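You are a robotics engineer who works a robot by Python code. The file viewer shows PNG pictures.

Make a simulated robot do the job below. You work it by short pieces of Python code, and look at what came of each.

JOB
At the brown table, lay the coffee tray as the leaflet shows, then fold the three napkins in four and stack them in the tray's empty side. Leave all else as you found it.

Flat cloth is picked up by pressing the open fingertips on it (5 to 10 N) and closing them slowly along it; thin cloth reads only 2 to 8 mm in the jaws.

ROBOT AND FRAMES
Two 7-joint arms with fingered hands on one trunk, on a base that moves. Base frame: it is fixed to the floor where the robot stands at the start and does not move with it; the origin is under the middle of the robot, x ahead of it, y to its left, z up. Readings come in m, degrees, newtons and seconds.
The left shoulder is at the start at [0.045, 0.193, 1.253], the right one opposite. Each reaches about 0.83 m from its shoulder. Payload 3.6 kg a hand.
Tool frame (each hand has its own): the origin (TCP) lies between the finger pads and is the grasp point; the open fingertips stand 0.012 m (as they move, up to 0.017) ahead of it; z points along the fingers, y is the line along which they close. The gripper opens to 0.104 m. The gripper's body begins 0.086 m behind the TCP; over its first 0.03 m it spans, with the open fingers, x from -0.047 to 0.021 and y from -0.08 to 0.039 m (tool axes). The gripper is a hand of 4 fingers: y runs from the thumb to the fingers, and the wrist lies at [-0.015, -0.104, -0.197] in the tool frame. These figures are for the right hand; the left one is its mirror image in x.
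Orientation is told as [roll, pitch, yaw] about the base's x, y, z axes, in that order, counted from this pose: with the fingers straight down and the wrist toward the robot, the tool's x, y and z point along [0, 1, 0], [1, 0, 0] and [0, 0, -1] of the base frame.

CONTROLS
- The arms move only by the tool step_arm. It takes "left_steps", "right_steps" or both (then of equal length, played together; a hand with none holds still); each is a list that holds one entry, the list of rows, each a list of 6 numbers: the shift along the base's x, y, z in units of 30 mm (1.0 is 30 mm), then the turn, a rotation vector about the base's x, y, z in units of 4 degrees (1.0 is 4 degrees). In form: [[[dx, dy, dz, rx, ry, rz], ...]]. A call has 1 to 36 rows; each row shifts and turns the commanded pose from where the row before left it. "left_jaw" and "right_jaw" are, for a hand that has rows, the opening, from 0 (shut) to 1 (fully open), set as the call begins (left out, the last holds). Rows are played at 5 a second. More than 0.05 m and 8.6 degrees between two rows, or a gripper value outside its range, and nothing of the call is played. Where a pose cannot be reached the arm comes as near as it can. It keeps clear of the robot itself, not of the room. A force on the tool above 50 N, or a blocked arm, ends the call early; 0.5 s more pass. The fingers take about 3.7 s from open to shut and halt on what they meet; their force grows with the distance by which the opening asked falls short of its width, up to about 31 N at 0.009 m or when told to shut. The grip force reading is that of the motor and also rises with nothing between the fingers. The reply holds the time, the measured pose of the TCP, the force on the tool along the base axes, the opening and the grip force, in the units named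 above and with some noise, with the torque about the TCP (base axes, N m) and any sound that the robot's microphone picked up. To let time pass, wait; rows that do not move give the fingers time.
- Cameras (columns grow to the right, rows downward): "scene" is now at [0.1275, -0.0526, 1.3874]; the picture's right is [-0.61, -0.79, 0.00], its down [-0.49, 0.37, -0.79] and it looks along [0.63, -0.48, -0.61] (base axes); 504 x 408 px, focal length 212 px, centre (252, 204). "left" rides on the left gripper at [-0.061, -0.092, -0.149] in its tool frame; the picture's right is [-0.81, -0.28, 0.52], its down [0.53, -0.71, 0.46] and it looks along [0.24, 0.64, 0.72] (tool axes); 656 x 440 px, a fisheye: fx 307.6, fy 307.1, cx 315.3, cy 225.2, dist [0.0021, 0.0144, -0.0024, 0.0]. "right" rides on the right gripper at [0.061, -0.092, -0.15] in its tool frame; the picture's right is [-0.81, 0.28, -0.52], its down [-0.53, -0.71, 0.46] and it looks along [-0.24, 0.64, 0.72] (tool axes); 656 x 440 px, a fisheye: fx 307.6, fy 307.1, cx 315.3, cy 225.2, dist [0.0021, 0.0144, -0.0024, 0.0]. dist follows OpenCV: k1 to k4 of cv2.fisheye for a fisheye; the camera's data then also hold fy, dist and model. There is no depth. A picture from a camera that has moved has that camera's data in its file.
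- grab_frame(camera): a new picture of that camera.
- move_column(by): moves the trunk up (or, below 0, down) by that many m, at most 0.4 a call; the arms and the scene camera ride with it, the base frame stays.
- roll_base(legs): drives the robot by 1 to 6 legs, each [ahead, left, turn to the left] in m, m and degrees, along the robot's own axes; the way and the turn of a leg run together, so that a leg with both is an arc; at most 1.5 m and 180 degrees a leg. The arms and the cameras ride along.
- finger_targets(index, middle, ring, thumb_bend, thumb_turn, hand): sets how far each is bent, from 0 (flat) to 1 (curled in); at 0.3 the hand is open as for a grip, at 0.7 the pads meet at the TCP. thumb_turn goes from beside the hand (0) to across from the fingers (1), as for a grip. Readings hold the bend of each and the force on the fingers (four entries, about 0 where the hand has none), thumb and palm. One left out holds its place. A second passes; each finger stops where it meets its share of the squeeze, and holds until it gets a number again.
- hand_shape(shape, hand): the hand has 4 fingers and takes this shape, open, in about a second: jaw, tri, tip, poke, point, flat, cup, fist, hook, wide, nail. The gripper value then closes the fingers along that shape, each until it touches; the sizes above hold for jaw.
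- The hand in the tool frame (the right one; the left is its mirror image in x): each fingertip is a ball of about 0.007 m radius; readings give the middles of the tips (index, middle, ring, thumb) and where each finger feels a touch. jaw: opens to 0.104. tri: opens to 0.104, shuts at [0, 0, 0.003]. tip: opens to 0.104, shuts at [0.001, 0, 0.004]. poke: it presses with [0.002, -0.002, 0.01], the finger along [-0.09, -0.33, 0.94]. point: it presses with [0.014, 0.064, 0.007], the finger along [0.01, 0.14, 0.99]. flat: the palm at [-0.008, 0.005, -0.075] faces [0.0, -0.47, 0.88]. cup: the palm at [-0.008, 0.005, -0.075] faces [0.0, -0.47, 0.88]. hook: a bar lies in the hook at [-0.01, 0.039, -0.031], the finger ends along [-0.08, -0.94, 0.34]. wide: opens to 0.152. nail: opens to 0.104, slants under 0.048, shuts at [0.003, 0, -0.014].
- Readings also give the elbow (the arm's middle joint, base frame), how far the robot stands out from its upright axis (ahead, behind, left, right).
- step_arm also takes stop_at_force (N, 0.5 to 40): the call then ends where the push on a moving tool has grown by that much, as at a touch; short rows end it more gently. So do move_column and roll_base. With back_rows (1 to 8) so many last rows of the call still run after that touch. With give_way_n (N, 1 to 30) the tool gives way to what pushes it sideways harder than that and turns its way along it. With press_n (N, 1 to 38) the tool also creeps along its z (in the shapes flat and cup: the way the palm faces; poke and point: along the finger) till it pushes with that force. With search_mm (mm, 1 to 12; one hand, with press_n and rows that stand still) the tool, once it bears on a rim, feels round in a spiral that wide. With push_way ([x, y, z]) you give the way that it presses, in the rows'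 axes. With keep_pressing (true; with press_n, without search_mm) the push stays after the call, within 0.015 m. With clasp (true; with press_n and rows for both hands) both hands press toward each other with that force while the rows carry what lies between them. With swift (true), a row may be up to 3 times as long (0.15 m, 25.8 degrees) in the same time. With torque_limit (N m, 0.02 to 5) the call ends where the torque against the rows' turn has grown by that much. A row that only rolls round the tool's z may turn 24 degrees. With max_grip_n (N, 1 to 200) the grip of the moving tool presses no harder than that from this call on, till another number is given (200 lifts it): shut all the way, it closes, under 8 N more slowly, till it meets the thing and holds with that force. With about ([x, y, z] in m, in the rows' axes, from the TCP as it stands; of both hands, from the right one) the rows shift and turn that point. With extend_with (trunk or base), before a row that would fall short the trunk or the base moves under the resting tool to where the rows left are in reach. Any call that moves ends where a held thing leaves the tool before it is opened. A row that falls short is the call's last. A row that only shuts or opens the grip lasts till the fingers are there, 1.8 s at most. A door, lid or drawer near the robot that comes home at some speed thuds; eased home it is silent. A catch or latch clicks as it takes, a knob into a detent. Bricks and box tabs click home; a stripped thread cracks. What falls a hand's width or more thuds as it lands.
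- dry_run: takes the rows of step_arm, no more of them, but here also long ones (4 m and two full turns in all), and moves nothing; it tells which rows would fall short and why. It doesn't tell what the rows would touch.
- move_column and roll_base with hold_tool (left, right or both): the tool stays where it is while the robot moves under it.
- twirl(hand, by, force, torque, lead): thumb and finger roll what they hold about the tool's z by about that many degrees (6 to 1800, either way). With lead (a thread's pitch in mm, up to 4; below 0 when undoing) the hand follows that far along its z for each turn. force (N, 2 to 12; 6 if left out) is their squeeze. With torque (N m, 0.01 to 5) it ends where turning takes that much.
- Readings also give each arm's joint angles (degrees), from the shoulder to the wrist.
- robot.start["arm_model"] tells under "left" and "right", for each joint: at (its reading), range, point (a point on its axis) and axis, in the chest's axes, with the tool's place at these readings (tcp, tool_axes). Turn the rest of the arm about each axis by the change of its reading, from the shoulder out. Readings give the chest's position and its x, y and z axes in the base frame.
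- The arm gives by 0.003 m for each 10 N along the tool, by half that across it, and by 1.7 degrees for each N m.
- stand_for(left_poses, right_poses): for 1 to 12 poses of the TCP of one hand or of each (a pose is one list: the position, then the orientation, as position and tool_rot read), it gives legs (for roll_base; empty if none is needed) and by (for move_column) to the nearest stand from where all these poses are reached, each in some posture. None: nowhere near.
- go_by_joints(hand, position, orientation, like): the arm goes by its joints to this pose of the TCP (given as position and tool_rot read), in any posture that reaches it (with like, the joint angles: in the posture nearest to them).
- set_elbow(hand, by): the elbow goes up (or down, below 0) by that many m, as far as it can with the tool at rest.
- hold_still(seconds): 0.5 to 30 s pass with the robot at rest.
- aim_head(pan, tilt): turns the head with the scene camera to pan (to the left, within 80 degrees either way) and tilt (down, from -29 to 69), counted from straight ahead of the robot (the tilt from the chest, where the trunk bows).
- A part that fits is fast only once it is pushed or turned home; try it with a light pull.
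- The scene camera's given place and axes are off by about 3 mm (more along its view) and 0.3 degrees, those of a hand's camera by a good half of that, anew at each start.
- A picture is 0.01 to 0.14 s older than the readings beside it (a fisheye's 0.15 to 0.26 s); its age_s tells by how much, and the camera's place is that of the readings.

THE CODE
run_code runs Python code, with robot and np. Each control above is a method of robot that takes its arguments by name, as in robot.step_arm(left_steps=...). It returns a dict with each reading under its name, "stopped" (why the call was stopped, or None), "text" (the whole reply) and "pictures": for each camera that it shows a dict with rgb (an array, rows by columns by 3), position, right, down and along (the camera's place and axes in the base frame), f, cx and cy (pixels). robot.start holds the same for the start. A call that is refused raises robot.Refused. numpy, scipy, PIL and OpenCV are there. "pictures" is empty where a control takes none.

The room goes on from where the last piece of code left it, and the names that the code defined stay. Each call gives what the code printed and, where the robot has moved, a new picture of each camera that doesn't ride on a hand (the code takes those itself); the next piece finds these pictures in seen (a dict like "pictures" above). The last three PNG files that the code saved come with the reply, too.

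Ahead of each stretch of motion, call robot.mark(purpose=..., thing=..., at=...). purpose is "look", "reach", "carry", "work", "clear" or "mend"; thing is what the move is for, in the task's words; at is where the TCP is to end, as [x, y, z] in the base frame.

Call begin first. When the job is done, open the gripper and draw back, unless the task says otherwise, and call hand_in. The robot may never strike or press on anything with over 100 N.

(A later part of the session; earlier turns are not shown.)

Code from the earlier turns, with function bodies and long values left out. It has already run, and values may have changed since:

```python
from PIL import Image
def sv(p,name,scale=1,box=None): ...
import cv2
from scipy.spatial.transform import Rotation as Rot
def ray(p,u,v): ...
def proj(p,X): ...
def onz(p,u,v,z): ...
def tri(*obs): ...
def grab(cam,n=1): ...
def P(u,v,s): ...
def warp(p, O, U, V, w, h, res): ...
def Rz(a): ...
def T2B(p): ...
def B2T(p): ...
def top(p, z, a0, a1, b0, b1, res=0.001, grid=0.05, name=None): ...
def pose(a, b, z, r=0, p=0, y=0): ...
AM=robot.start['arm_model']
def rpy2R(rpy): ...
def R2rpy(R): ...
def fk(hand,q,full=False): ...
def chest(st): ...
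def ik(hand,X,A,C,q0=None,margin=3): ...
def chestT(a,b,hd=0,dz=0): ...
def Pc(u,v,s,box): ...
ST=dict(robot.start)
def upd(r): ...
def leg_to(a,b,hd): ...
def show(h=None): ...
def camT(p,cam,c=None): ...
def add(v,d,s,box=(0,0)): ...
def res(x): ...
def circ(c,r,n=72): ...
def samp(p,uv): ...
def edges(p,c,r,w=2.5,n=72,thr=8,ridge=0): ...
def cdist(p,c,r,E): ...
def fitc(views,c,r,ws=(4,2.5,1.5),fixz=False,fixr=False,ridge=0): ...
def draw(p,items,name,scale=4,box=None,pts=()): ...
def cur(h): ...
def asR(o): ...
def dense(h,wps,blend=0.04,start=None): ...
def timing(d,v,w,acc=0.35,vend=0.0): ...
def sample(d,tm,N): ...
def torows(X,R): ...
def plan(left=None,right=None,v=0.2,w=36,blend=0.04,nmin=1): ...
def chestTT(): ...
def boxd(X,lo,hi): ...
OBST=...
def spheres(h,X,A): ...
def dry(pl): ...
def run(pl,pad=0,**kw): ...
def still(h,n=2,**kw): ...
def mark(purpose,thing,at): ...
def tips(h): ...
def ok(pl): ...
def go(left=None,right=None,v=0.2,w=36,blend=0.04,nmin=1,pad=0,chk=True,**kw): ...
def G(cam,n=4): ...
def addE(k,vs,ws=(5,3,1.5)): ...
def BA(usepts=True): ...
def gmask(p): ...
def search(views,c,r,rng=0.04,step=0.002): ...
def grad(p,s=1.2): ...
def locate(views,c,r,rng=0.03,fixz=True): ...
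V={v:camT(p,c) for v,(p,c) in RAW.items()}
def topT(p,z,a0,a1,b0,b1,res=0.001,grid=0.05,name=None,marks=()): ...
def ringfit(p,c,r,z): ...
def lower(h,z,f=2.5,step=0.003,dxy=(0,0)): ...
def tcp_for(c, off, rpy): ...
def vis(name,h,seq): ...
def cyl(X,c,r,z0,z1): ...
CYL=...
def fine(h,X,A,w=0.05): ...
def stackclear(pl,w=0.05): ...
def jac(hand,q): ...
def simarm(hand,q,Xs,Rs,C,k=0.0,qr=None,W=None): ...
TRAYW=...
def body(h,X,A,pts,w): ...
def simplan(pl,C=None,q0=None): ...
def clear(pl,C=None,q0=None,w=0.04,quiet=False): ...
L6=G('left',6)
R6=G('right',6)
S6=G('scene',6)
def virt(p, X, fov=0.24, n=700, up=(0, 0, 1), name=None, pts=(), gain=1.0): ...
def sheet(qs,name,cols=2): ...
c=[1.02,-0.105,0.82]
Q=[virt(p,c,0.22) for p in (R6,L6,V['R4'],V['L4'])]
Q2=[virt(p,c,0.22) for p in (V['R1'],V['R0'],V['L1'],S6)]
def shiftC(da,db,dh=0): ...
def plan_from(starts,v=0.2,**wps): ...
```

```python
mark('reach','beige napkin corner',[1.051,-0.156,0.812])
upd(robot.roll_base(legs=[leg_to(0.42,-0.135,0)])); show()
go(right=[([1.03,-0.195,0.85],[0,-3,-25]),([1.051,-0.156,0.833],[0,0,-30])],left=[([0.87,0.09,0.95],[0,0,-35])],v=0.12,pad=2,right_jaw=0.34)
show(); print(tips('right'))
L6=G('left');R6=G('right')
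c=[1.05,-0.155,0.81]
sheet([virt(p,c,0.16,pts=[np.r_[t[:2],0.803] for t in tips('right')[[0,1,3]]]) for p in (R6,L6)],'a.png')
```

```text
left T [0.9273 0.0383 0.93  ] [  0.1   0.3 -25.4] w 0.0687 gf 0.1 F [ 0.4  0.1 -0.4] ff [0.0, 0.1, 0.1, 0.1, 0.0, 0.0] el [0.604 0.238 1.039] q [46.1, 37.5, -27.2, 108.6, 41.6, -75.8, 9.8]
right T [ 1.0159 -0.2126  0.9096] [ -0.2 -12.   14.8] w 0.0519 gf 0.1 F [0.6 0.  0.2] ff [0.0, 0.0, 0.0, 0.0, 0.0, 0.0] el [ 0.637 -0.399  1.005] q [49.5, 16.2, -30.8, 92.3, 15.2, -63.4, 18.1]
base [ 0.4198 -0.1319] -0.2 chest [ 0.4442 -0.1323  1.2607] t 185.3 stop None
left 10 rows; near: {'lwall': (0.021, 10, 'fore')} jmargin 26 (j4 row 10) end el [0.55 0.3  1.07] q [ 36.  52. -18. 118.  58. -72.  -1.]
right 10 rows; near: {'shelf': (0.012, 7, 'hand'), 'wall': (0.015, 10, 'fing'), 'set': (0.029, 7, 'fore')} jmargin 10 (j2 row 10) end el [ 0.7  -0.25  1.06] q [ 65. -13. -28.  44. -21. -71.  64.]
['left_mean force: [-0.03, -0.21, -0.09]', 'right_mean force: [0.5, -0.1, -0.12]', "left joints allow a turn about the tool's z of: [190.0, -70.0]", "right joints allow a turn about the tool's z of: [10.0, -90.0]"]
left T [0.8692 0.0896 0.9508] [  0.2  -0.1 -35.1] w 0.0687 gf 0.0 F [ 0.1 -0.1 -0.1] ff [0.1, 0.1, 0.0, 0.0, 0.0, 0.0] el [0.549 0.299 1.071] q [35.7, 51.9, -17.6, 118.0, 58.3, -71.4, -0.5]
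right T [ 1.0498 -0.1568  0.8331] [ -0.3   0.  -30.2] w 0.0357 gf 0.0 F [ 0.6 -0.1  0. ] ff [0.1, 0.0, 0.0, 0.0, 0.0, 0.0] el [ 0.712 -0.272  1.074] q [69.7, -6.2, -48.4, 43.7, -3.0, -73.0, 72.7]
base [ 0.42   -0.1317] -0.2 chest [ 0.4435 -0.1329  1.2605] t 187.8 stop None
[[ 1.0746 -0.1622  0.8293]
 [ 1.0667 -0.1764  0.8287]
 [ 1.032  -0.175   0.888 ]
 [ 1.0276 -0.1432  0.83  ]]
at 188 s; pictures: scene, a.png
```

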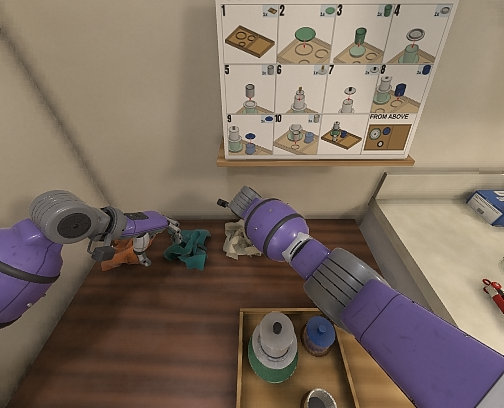

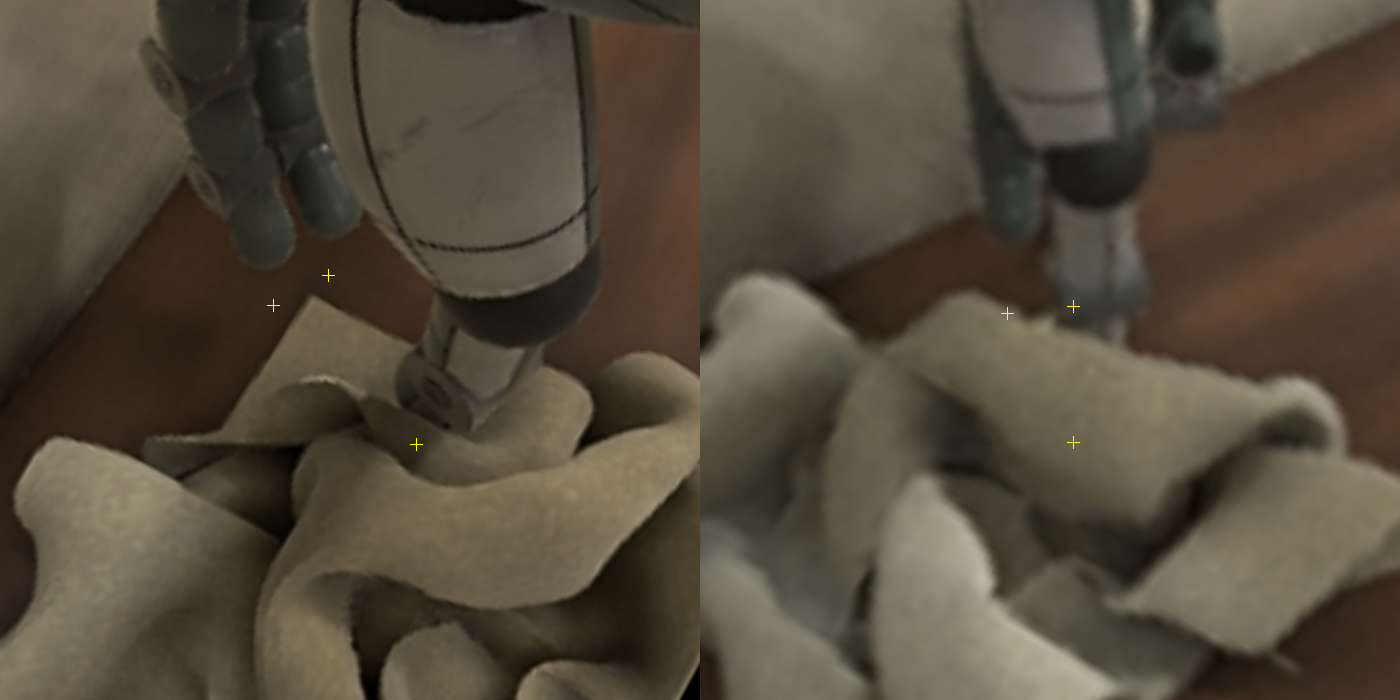

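```python
lower('right',0.808,f=4,step=0.004,dxy=(-0.001,0.001)); show('right'); print(tips('right'))
R6=G('right'); q1=virt(R6,c,0.16)
still('right',10,right_jaw=0.0,max_grip_n=20,press_n=6); show('right'); print(tips('right'))
R7=G('right'); sheet([q1,virt(R7,c,0.16)],'a.png')
```

```text
stopped: stopped in row 7 (right hand): the force on the tool changed by as much as was asked; the commanded pose now lies on the row's line, as far along as the tool got []
right T [ 1.0498 -0.1552  0.8125] [  0.2   0.1 -30.1] w 0.0365 gf 0.0 F [ 0.4 -0.   0.7] ff [0.0, 0.1, 0.0, 0.0, 0.0, 0.1] el [ 0.721 -0.272  1.086] q [73.5, -5.4, -61.9, 37.5, 7.9, -67.9, 79.3]
base [ 0.42   -0.1317] -0.2 chest [ 0.4433 -0.1328  1.2607] t 189.9 stop stopped in row 7 (right hand): the force on the tool changed by as much as was asked; the commanded pose now lies on the row's line, as far along as the tool got
[[ 1.0747 -0.1606  0.8087]
 [ 1.0668 -0.1749  0.808 ]
 [ 1.0319 -0.174   0.8672]
 [ 1.0277 -0.1417  0.8094]]
['left_mean force: [-0.05, -0.37, 0.15]', 'right_mean force: [0.12, 0.73, 5.65]', "right joints allow a turn about the tool's z of: [10.0, -70.0]"] None
right T [ 1.0495 -0.1549  0.8129] [  0.2   0.  -30.1] w 0.0 gf 20.5 F [-0.3  0.8  6. ] ff [0.0, 0.0, 0.0, 0.1, 0.0, 0.0] el [ 0.72  -0.272  1.086] q [73.3, -5.4, -61.7, 37.7, 7.7, -67.9, 79.3]
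base [ 0.42   -0.1317] -0.2 chest [ 0.4428 -0.1326  1.2608] t 193.8 stop None
[[ 1.0518 -0.1483  0.8091]
 [ 1.048  -0.1643  0.8086]
 [ 1.0333 -0.1755  0.8786]
 [ 1.0423 -0.153   0.809 ]]
at 194 s; pictures: scene, a.png
```

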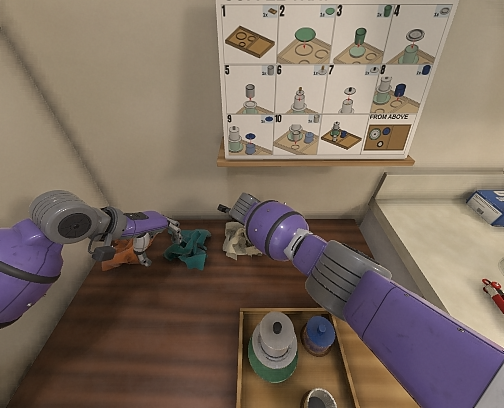

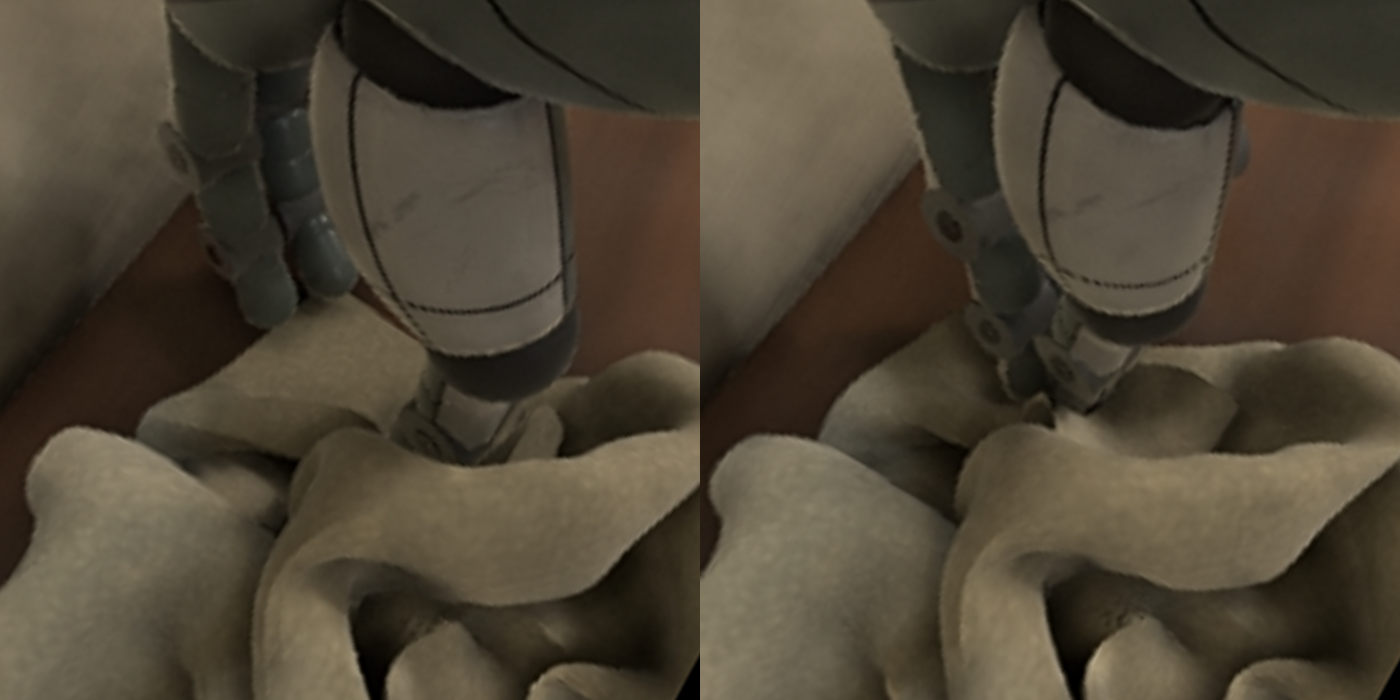

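```python
mark('carry','beige napkin',[0.82,0.02,1.2])
go(right=[([1.046,-0.157,0.835],None)],v=0.04,pad=2); show('right')
R7=G('right');L7=G('left'); sheet([virt(R7,c,0.16),virt(L7,c,0.16)],'a.png'); draw(R7,[],'r.png',2);
```

```text
right 4 rows; near: {'shelf': (0.015, 4, 'hand'), 'wall': (0.016, 0, 'fing')} jmargin 18 (j2 row 0) end el [ 0.72 -0.29  1.08] q [ 73.  -2. -61.  47.   8. -74.  79.]
['left_mean force: [0.07, -0.59, -0.31]', 'right_mean force: [0.24, -0.23, 0.04]', "right joints allow a turn about the tool's z of: [20.0, -90.0]"]
right T [ 1.0457 -0.1574  0.8326] [  0.2   0.1 -30.1] w 0.0 gf 20.3 F [ 0.5 -0.2 -0.1] ff [0.0, 0.0, 0.1, 0.0, 0.0, 0.0] el [ 0.728 -0.296  1.093] q [75.8, -0.7, -69.3, 46.4, 15.2, -72.9, 82.5]
base [ 0.42   -0.1317] -0.2 chest [ 0.4433 -0.1328  1.261 ] t 195.1 stop None
at 196 s; pictures: scene, a.png, r.png
```

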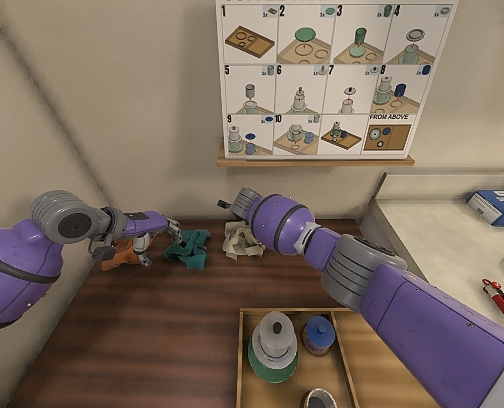

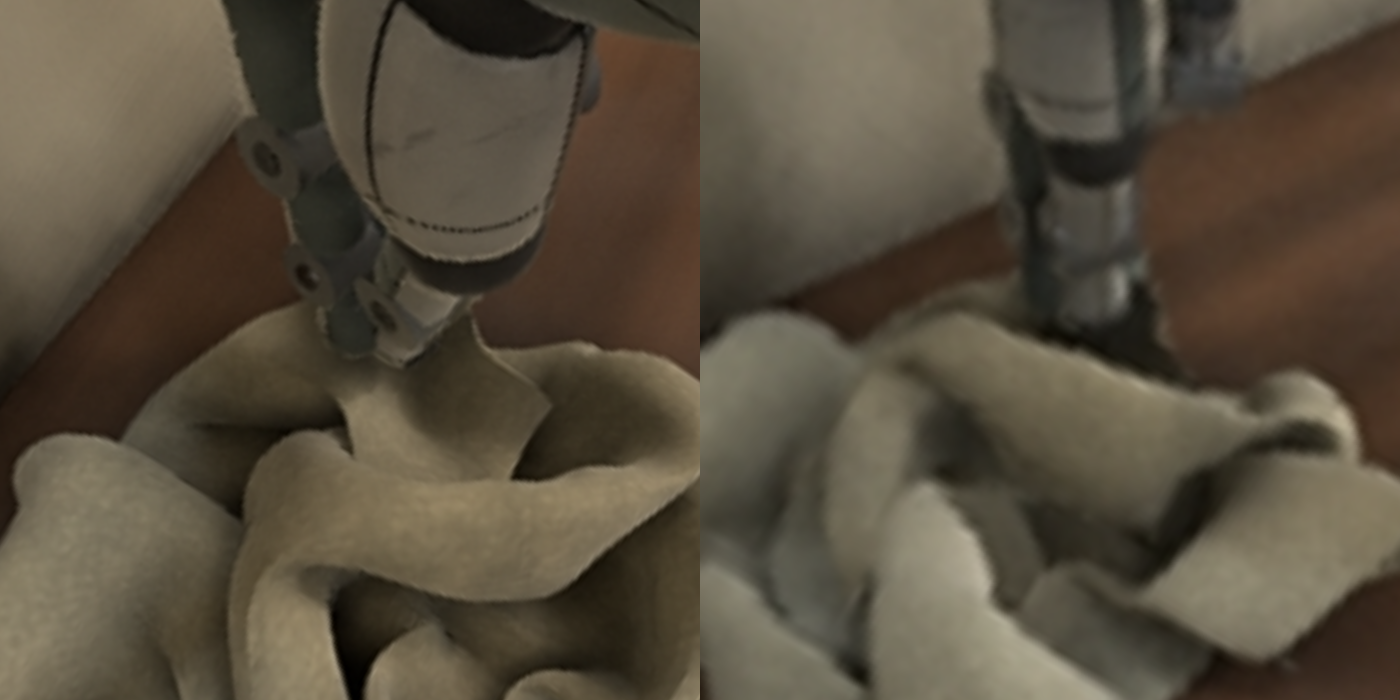

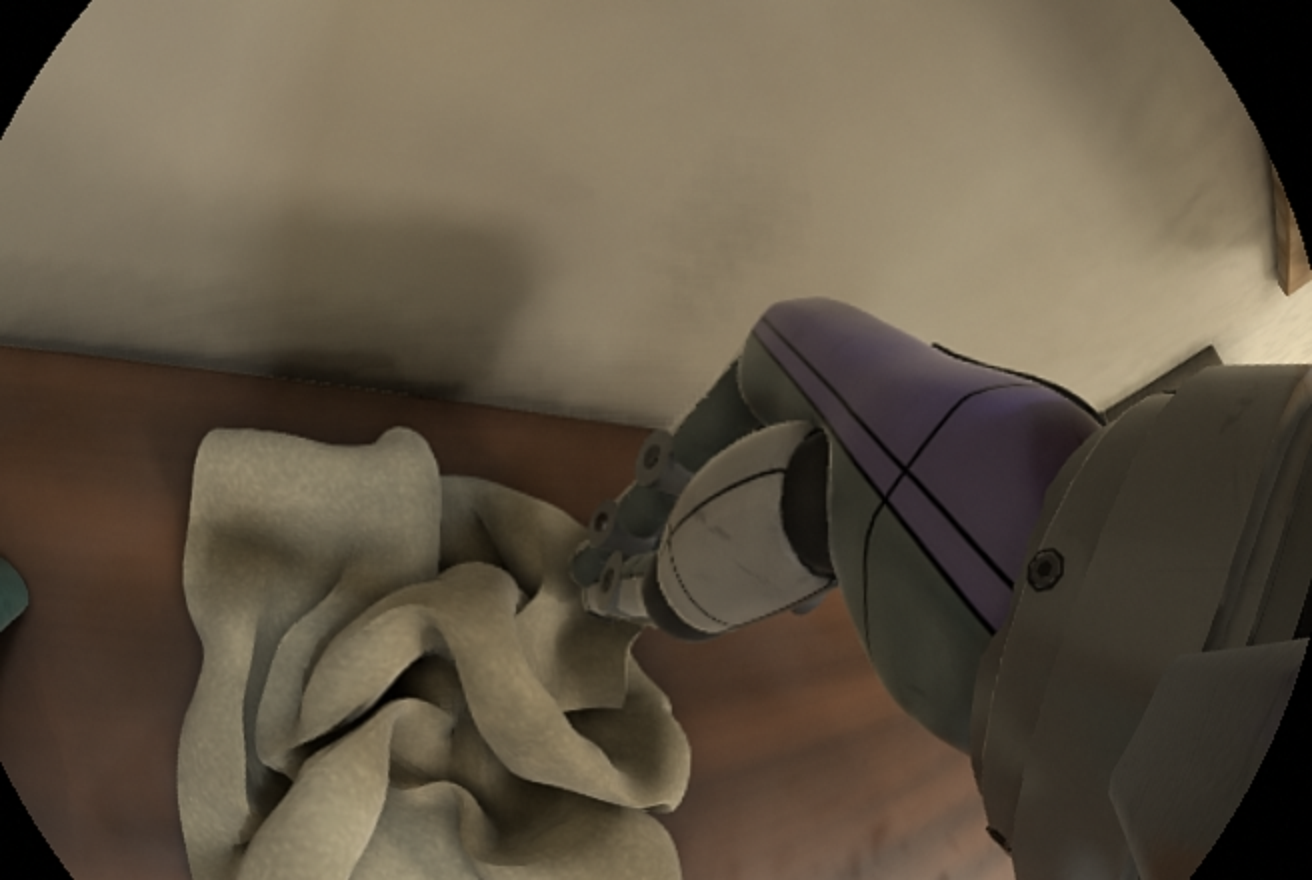

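```python
def swivel(hand,q,C,n=60,step=2.0):
    res_=[]
    for sg in (1,-1):
        qq=np.array(q,float); X0,A0=fk(hand,qq); prev=None
        for i in range(n):
            x,a,J,pts=jac(hand,qq); nv=np.linalg.svd(J)[2][-1]
            if prev is None: nv=nv*sg
            elif nv@prev<0: nv=-nv
            prev=nv; qq=qq+nv*step
            x,a,J,pts=jac(hand,qq); e=np.r_[X0-x,Rot.from_matrix(A0@a.T).as_rotvec()]; qq=qq+np.degrees(np.linalg.pinv(J)@e)
            rg=np.array(AM[hand]['range'])
            if (qq<rg[:,0]).any() or (qq>rg[:,1]).any(): break
            res_.append((sg*(i+1),qq.copy(),C[0]+C[1]@jac(hand,qq)[3][3]))
    return sorted(res_,key=lambda t:t[0])
pl=plan(left=[([0.80,0.05,0.91],[0,0,-5])]); _,_,qe=clear(pl)
for s_,q,el in swivel('left',qe['left'],chestTT())[::6]: print(s_,q.round(),el.round(3))
print()
for s_,q,el in swivel('right',ST['right_joint angles'],chestTT())[::8]: print(s_,q.round(),el.round(3))
```

```text
left 8 rows; near: {'lwall': (0.021, 0, 'fore')} jmargin 7 (j4 row 8) end el [0.5  0.26 1.02] q [ 20.  42. -21. 137.  19. -84.  39.]
-53 [ 17. -22.  16. 137.  -4. -94. -30.] [ 0.481 -0.052  0.962]
-47 [ 15. -15.  12. 137.  -1. -95. -22.] [ 0.471 -0.017  0.951]
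-41 [ 14.  -8.   8. 137.   2. -95. -14.] [0.464 0.021 0.944]
-35 [ 13.  -0.   4. 137.   5. -94.  -6.] [0.461 0.059 0.941]
-29 [ 13.   7.   0. 137.   8. -93.   2.] [0.46  0.098 0.944]
-23 [ 13.  15.  -4. 137.  11. -92.   9.] [0.462 0.137 0.951]
-17 [ 14.  22.  -8. 137.  14. -90.  17.] [0.467 0.174 0.963]
-11 [ 15.  30. -12. 137.  16. -88.  25.] [0.475 0.208 0.979]
-5 [ 17.  37. -17. 137.  18. -86.  33.] [0.486 0.239 0.998]
2 [ 21.  44. -23. 137.  20. -83.  41.] [0.5   0.269 1.025]
8 [ 25.  50. -30. 137.  21. -81.  47.] [0.514 0.29  1.048]
14 [ 31.  55. -37. 137.  22. -78.  53.] [0.527 0.305 1.07 ]
20 [ 37.  59. -44. 137.  22. -76.  59.] [0.539 0.316 1.091]
26 [ 44.  62. -52. 137.  23. -74.  63.] [0.551 0.324 1.11 ]
32 [ 51.  64. -61. 137.  23. -73.  67.] [0.561 0.329 1.127]
38 [ 58.  66. -69. 137.  23. -71.  71.] [0.57  0.332 1.142]
44 [ 66.  66. -78. 137.  23. -70.  74.] [0.579 0.334 1.156]
50 [ 73.  67. -86. 137.  23. -69.  77.] [0.587 0.335 1.169]
56 [ 81.  67. -95. 137.  22. -68.  80.] [0.596 0.334 1.183]

-56 [ 104.  -10. -146.   46.   82.  -49.  106.] [ 0.763 -0.258  1.203]
-48 [ 101.   -6. -135.   46.   72.  -54.  105.] [ 0.763 -0.273  1.191]
-40 [  97.   -3. -124.   46.   62.  -58.  103.] [ 0.762 -0.285  1.176]
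-32 [  93.   -1. -114.   46.   53.  -62.  100.] [ 0.758 -0.294  1.16 ]
-24 [  89.    0. -102.   46.   43.  -66.   96.] [ 0.753 -0.3    1.143]
-16 [ 85.   1. -91.  46.  34. -69.  92.] [ 0.746 -0.302  1.125]
-8 [ 80.   0. -80.  46.  25. -71.  87.] [ 0.737 -0.301  1.108]
1 [ 75.  -1. -68.  46.  14. -73.  82.] [ 0.727 -0.295  1.091]
9 [ 71.  -3. -57.  46.   5. -74.  77.] [ 0.717 -0.286  1.077]
17 [ 68.  -6. -46.  46.  -5. -74.  72.] [ 0.706 -0.274  1.067]
25 [ 65.  -9. -35.  46. -15. -73.  67.] [ 0.697 -0.26   1.059]
33 [ 62. -13. -25.  46. -24. -71.  62.] [ 0.688 -0.243  1.054]
41 [ 61. -18. -14.  46. -34. -69.  57.] [ 0.68  -0.226  1.053]
49 [ 60. -22.  -3.  46. -43. -66.  53.] [ 0.674 -0.208  1.057]
at 196 s; pictures: none, as the robot has not moved
```

```python
go(right=[([1.0,-0.155,0.87],[0,-8,-25]),([0.93,-0.15,0.98],[0,-22,-5])],left=[([0.80,0.06,0.91],[0,0,-5])],v=0.13)
upd(robot.set_elbow(hand='left',by=-0.065)); show()
def driveclear(da,db,dh=0,n=8):
    best={}
    for f in np.linspace(0,1,n):
        C2,_,_=shiftC(da*f,db*f,dh*f)
        for h in ('left','right'):
            x,a,pts=fk(h,ST[h+'_joint angles'],True)
            for c_,r,part in body(h,C2[0]+C2[1]@x,C2[1]@a,pts@C2[1].T+C2[0],max(0.01,ST[h+'_width'])):
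                for k,d in [(k,boxd(c_,*OBST[k])-r) for k in OBST]+[('set',min(cyl(c_,*cy) for cy in CYL)-r),('tray',min(boxd(c_,*b) for b in TRAYW)-r)]:
                    if d<best.get((h,k),(9,))[0]: best[(h,k)]=(round(float(d),3),round(f,2),part)
    print({k:v for k,v in best.items() if v[0]<0.06})
driveclear(-0.16,0.13)
R7=G('right');L7=G('left'); draw(R7,[],'r.png',1.5); draw(L7,[],'l.png',1.5);
```

```text
left 10 rows; near: {'lwall': (0.021, 0, 'fore')} jmargin 8 (j4 row 10) end el [0.49 0.27 1.02] q [ 18.  44. -19. 136.  21. -82.  38.]
right 10 rows; near: {'shelf': (0.016, 1, 'hand'), 'wall': (0.02, 0, 'fing')} jmargin 21 (j6 row 10) end el [ 0.71 -0.43  1.09] q [ 75.  25. -79. 116.   1. -94.  83.]
["left joints allow a turn about the tool's z of: [240.0, -70.0]", "right joints allow a turn about the tool's z of: [30.0, -260.0]"]
left T [0.7999 0.0601 0.9101] [ 0.  -0.1 -5. ] w 0.0687 gf 0.0 F [ 0.2 -0.  -0.6] ff [0.0, 0.1, 0.1, 0.1, 0.0, 0.0] el [0.461 0.157 0.957] q [12.7, 18.5, -3.2, 136.6, 13.8, -90.6, 11.8]
right T [ 0.9299 -0.1504  0.9791] [ -0.2 -22.   -4.9] w 0.0 gf 19.8 F [ 0.4 -0.  -0.1] ff [0.0, 0.0, 0.1, 0.0, 0.0, 0.1] el [ 0.707 -0.434  1.094] q [74.8, 25.2, -79.0, 115.7, 0.9, -94.4, 82.3]
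base [ 0.42   -0.1317] -0.2 chest [ 0.4434 -0.1325  1.2609] t 202.3 stop None
{('left', 'lwall'): (0.033, np.float64(1.0), 'fore'), ('right', 'shelf'): (0.037, np.float64(0.0), 'fing')}
at 202 s; pictures: scene, r.png, l.png
```

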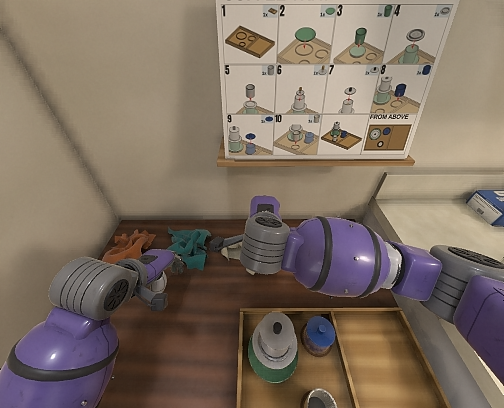

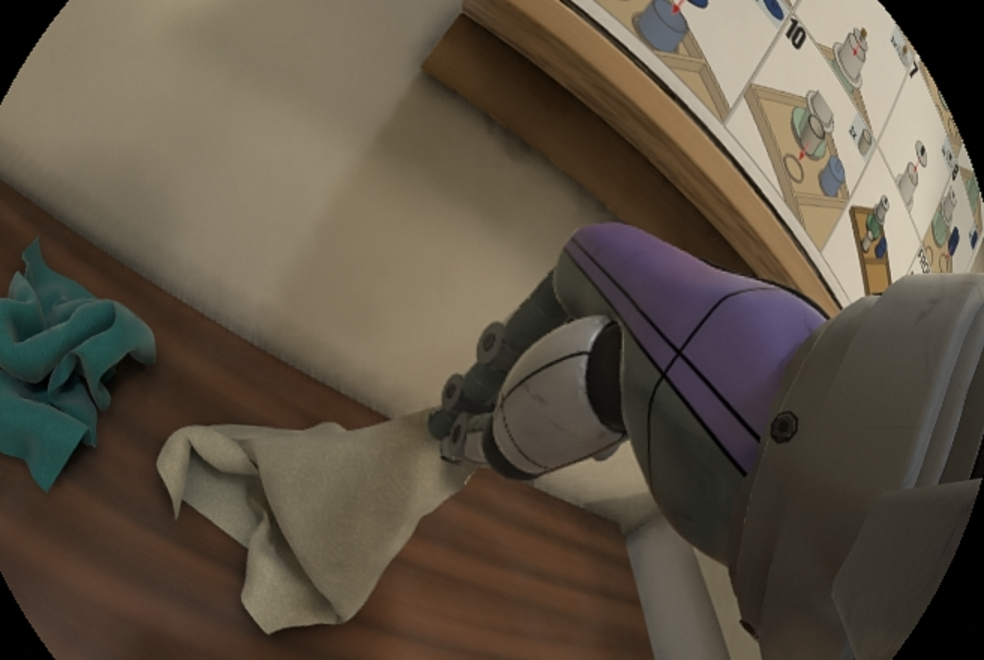

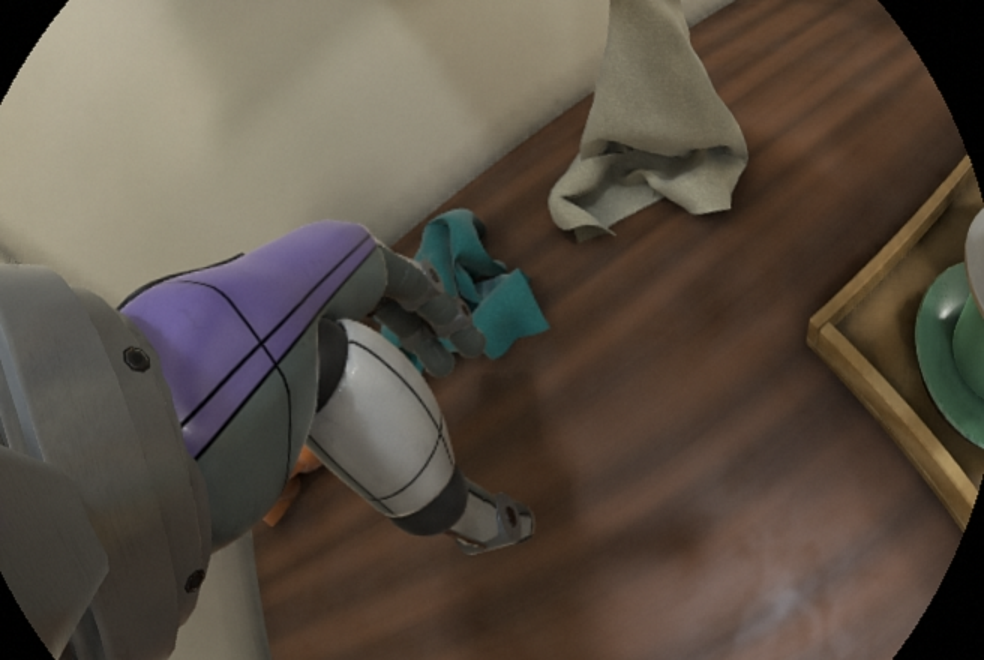

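```python
mark('carry','beige napkin',[0.78,0.0,1.19])
upd(robot.roll_base(legs=[leg_to(0.26,-0.012,0)])); show()
go(right=[([0.78,0.0,1.19],[0,-50,15])],v=0.15,pad=5); show()
R7=G('right');L7=G('left');S7=G('scene'); draw(R7,[],'r.png',1.5); draw(L7,[],'l.png',1.5); draw(S7,[],'a.png',3);
```

```text
left T [0.6394 0.1817 0.9102] [ 0.1 -0.2 -4.7] w 0.0687 gf 0.0 F [ 0.1  0.1 -0.2] ff [0.0, 0.1, 0.0, 0.1, 0.0, 0.0] el [0.299 0.277 0.957] q [12.7, 18.5, -3.3, 136.6, 13.7, -90.5, 11.9]
right T [ 0.7708 -0.0277  0.9797] [ -0.2 -22.1  -4.5] w 0.0 gf 19.7 F [ 0.5  0.1 -0.1] ff [0.0, 0.0, 0.0, 0.0, 0.1, 0.0] el [ 0.551 -0.313  1.094] q [74.9, 25.1, -79.0, 115.6, 0.9, -94.4, 82.3]
base [ 0.2598 -0.0132] 0.0 chest [ 0.2838 -0.0129  1.2609] t 204.4 stop None
right 10 rows; near: {} jmargin 13 (j4 row 10) end el [ 0.57 -0.35  1.17] q [ 89.  33. -74. 131.  -4. -81.  75.]
['left_mean force: [-0.11, -0.06, 0.12]', 'right_mean force: [0.41, -0.33, -0.36]', "right joints allow a turn about the tool's z of: [80.0, -80.0]"]
left T [0.6396 0.1815 0.9101] [ 0.1 -0.1 -4.7] w 0.0687 gf 0.0 F [-0.1 -0.   0.1] ff [0.1, 0.0, 0.0, 0.1, 0.0, 0.1] el [0.299 0.277 0.957] q [12.6, 18.5, -3.3, 136.6, 13.7, -90.4, 11.8]
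right T [ 0.7801 -0.0003  1.1896] [ -0.1 -49.9  15.1] w 0.0 gf 20.6 F [ 0.4 -0.3 -0.3] ff [0.0, 0.0, 0.0, 0.1, 0.0, 0.0] el [ 0.565 -0.352  1.168] q [89.0, 33.0, -73.5, 131.0, -3.5, -80.6, 74.4]
base [ 0.2595 -0.013 ] 0.0 chest [ 0.284  -0.0132  1.261 ] t 207.6 stop None
at 208 s; pictures: scene, r.png, l.png, a.png
```

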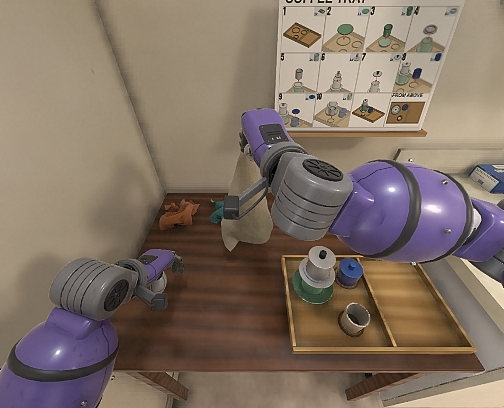

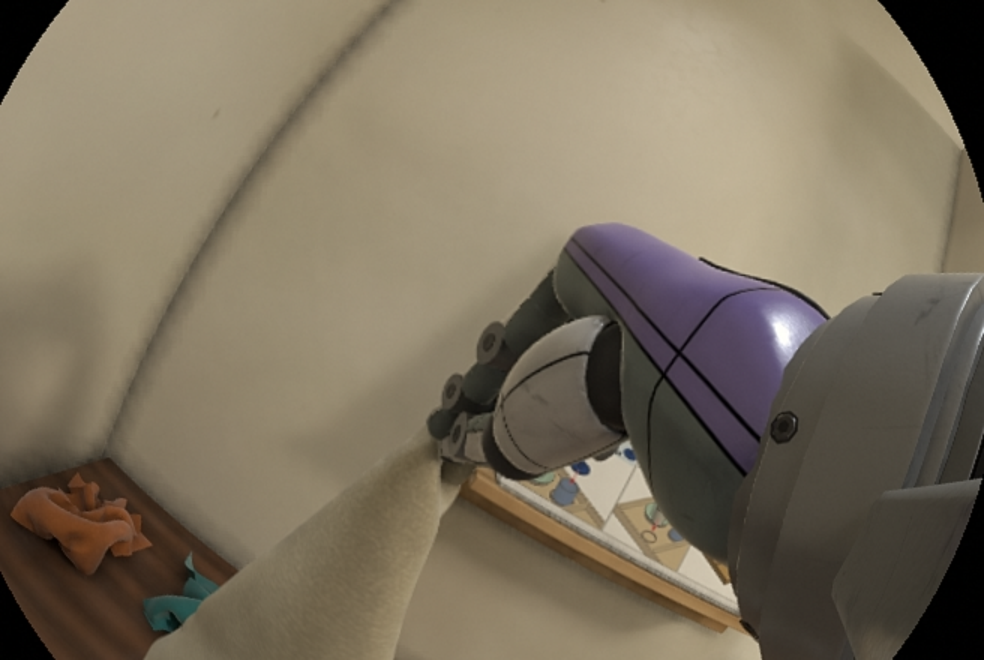

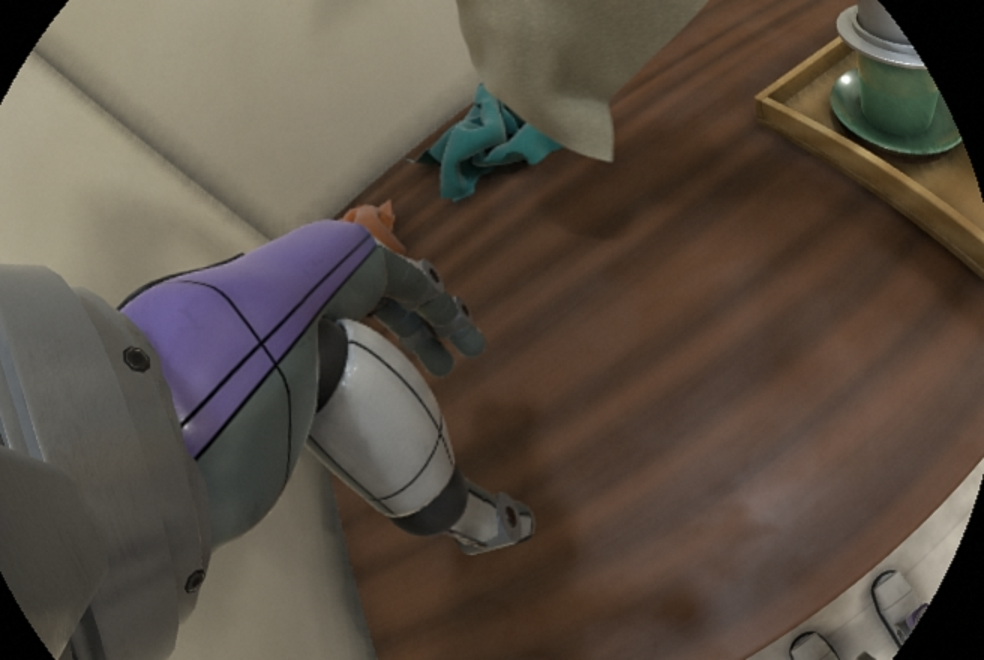

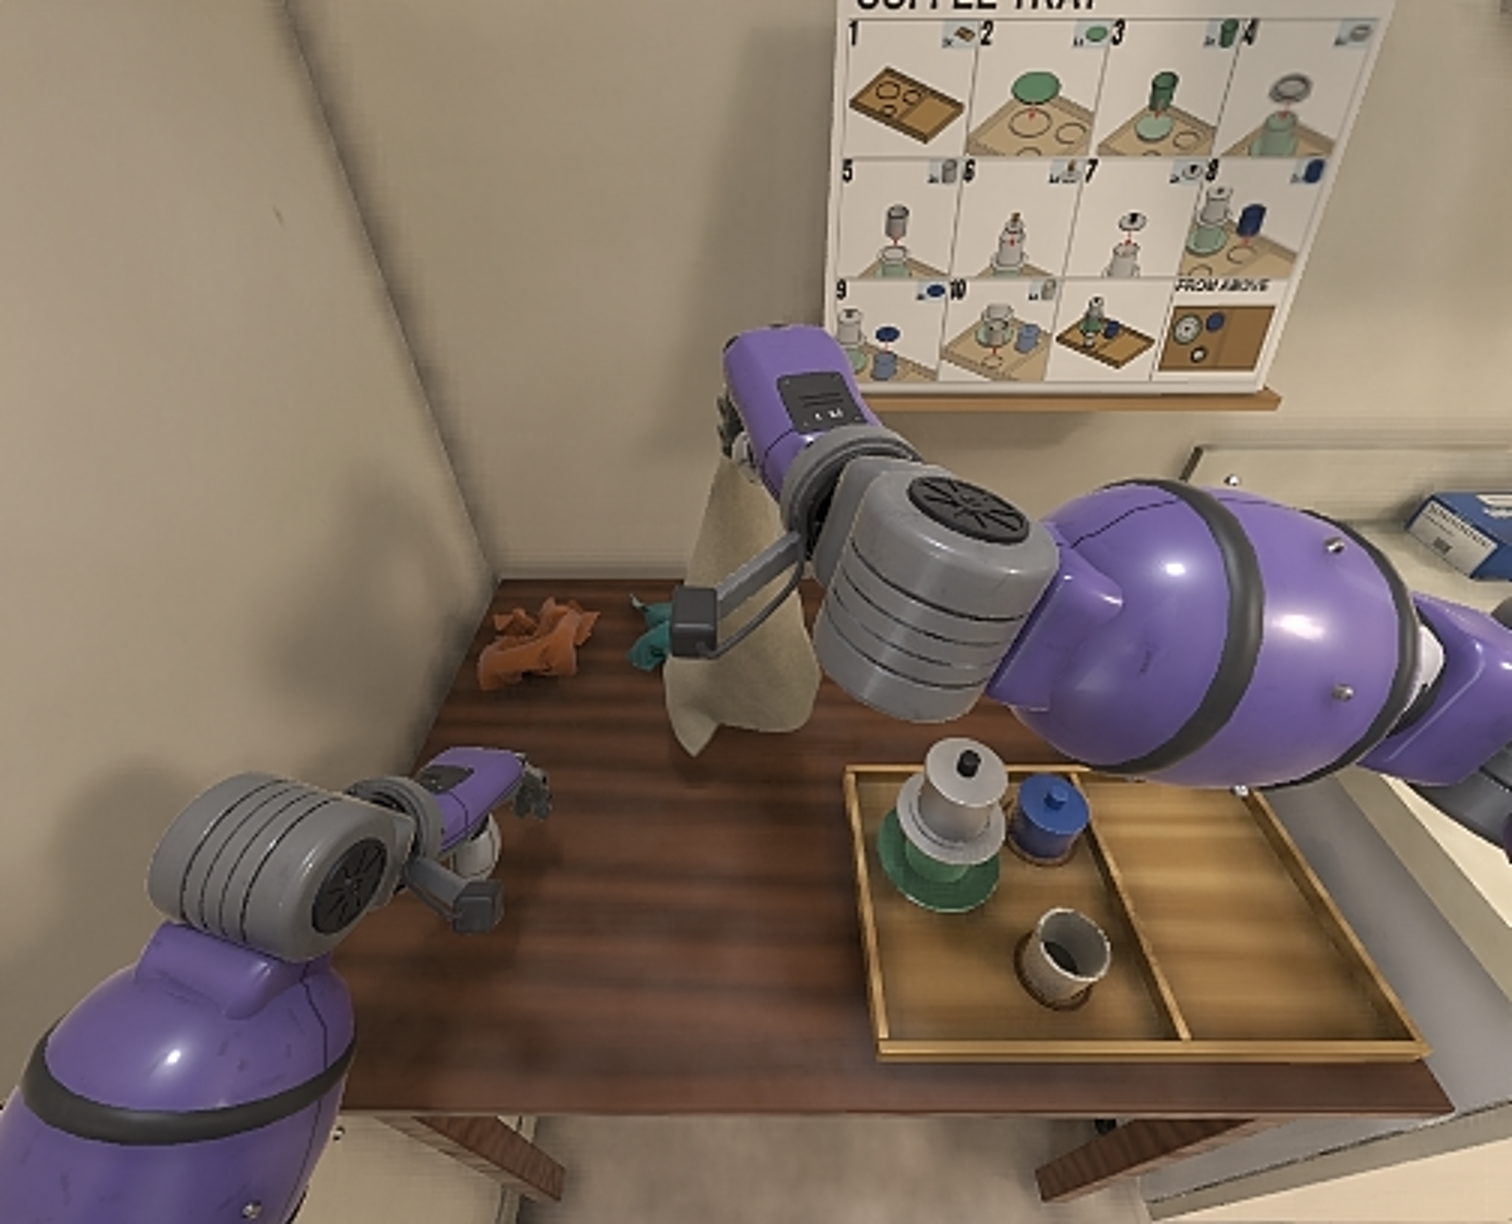

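```python
X,e=tri((S7,*P(694,756,3)),(L7,*P(613,161,1.5))); print('bottom',X,e,np.linalg.norm(X-cur('right')[0]))
for o in ([0,-50,70],[0,-35,80]):
    pl=plan(right=[([0.78,0.0,1.19],o)],left=[([0.72,0.19,0.97],[0,-30,-25])]); clear(pl); print(ok(pl))
```

```text
bottom [0.7483 0.0481 0.8852] [0.0011, 0.0011] 0.3098943002543338
left 11 rows; near: {'lwall': (-0.01, 11, 'fore')} jmargin 7 (j4 row 1) end el [0.29 0.33 0.98] q [ 10.  28.   7. 127.  47. -51. -13.]
right 11 rows; near: {} jmargin 13 (j4 row 2) end el [ 0.53 -0.42  1.29] q [ 120.   49. -107.  104.   29.   18.   64.]
True
left 13 rows; near: {'lwall': (-0.01, 13, 'fore')} jmargin 7 (j4 row 2) end el [0.29 0.33 0.98] q [ 10.  28.   7. 127.  47. -51. -13.]
right 13 rows; near: {} jmargin -4 (j3 row 13) end el [ 0.54 -0.32  1.43] q [ 151.   23. -151.   92.   53.   45.   61.]
True
at 212 s; pictures: scene
```

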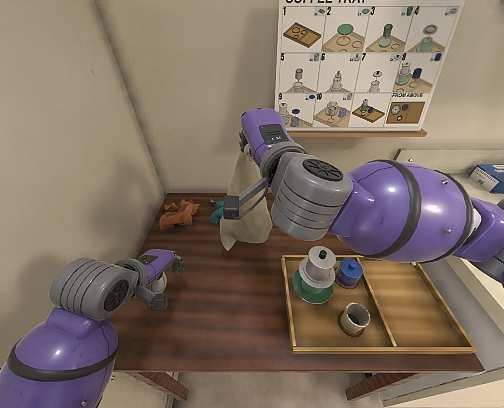

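```python
mark('reach','beige napkin second corner',[0.74,0.12,0.97])
upd(robot.set_elbow(hand='left',by=-0.03)); show('left')
pl=plan(right=[([0.78,0.0,1.19],[0,-50,65])],left=[([0.70,0.18,0.97],[0,-35,-25])]); w,m,_=clear(pl); assert w>0.01 and ok(pl)
run(pl,pad=6); show()
R7=G('right');L7=G('left');S7=G('scene'); draw(L7,[],'l.png',2); draw(S7,[],'a.png',6,(170,110,330,290));
```

```text
left T [0.6395 0.1817 0.9099] [ 0.  -0.2 -4.7] w 0.0687 gf 0.1 F [ 0.2 -0.1  0. ] ff [0.1, 0.0, 0.1, 0.0, 0.0, 0.1] el [0.299 0.196 0.942] q [12.8, 2.6, 4.7, 136.6, 7.8, -93.6, -4.9]
base [ 0.2595 -0.013 ] 0.0 chest [ 0.284 -0.013  1.261] t 213.0 stop None
left 11 rows; near: {} jmargin 7 (j4 row 3) end el [0.26 0.25 0.95] q [  7.  11.  15. 131.  51. -56. -31.]
right 11 rows; near: {} jmargin 13 (j4 row 2) end el [ 0.52 -0.43  1.27] q [ 115.   51. -101.  108.   30.    9.   61.]
['left_mean force: [0.28, 0.0, -0.4]', 'right_mean force: [0.3, -0.32, -0.23]', "left joints allow a turn about the tool's z of: [270.0, -30.0]", "right joints allow a turn about the tool's z of: [160.0, -300.0]"]
left T [0.6996 0.1801 0.9698] [ -0.1 -34.9 -24.8] w 0.0687 gf 0.2 F [ 0.3  0.2 -0.3] ff [0.0, 0.0, 0.0, 0.1, 0.0, 0.0] el [0.256 0.307 0.972] q [3.7, 23.3, 9.4, 130.7, 48.5, -46.0, -19.7]
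right T [ 0.7803 -0.0006  1.1901] [  0.2 -50.2  64.8] w 0.0 gf 19.9 F [ 0.4 -0.2 -0.3] ff [0.0, 0.0, 0.1, 0.0, 0.0, 0.0] el [ 0.522 -0.43   1.27 ] q [114.5, 50.8, -100.4, 108.4, 28.8, 8.8, 62.0]
base [ 0.2595 -0.013 ] 0.0 chest [ 0.2842 -0.0132  1.2607] t 216.5 stop None
at 217 s; pictures: scene, l.png, a.png
```

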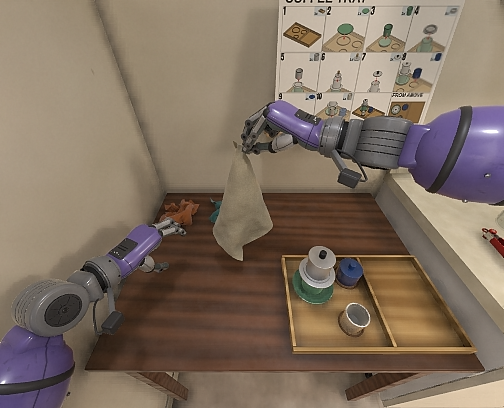

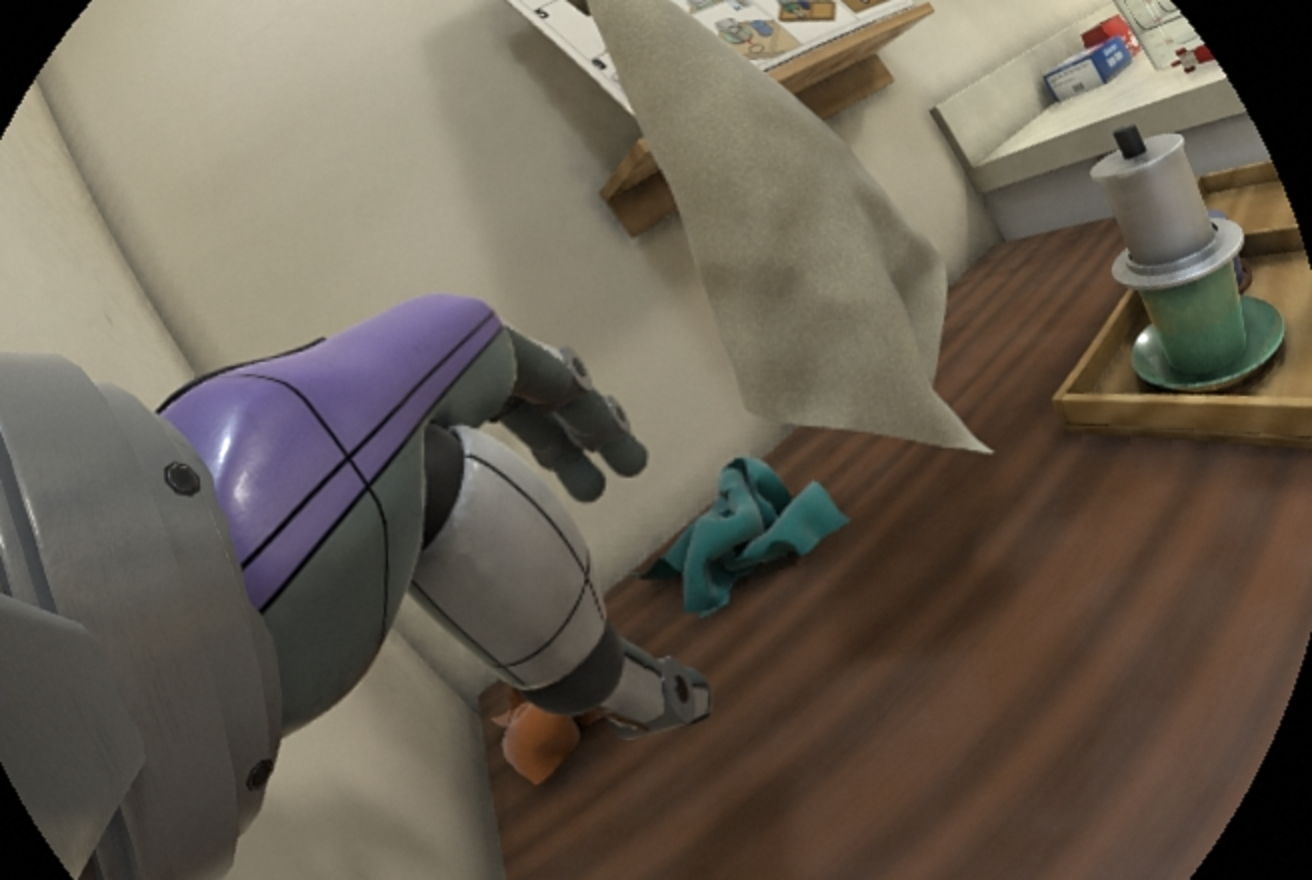

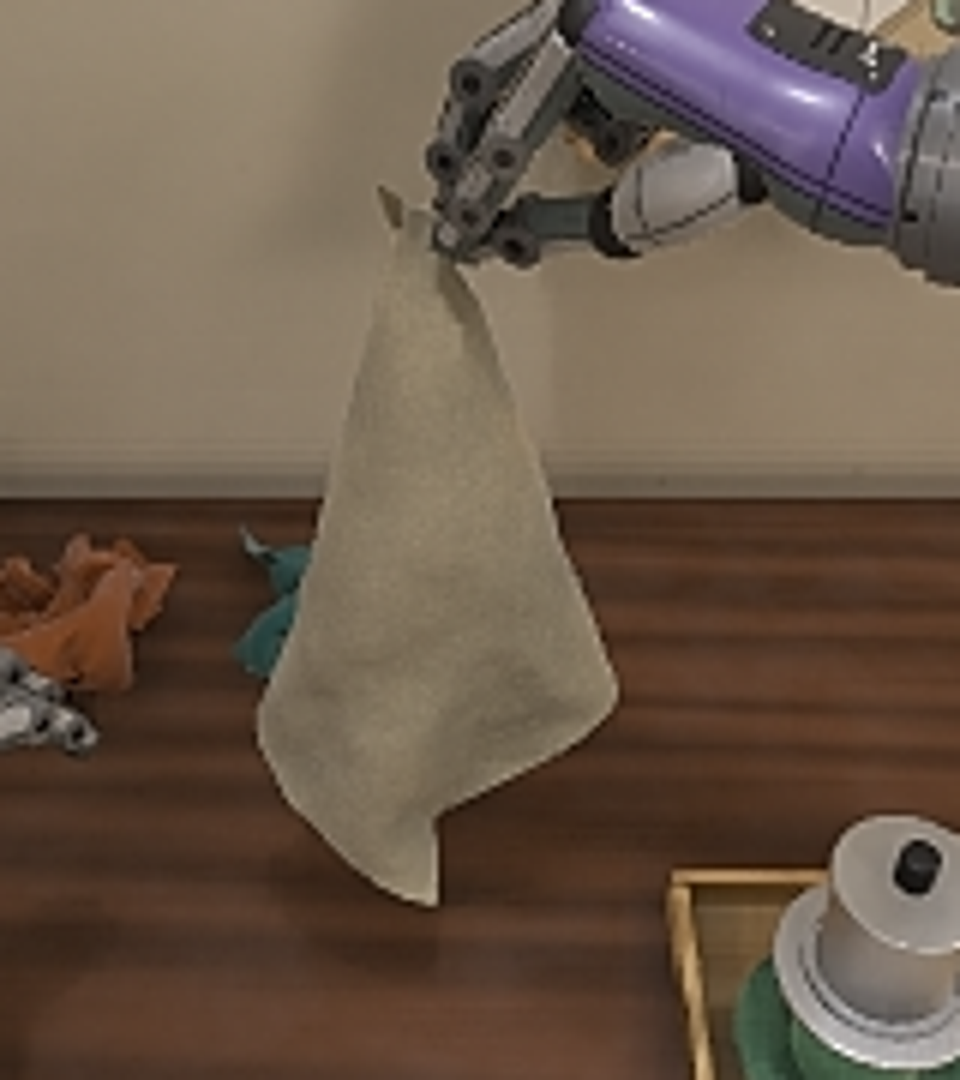

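```python
X,e=tri((S7,*Pc(438,907,6,(170,110))),(L7,*P(993,453,2))); print('bottom',X,e,np.degrees(np.arctan2(X[1],X[0]-0.78)))
c=[0.78,0.0,1.02]
sheet([virt(L7,c,0.42),virt(S7,c,0.42)],'a.png'); draw(R7,[],'r.png',1.5)
print(robot.hold_still.__doc__)
```

```text
bottom [0.7231 0.0156 0.8821] [0.0008, 0.0008] 164.6985862790378
None
at 217 s; pictures: a.png, r.png
```

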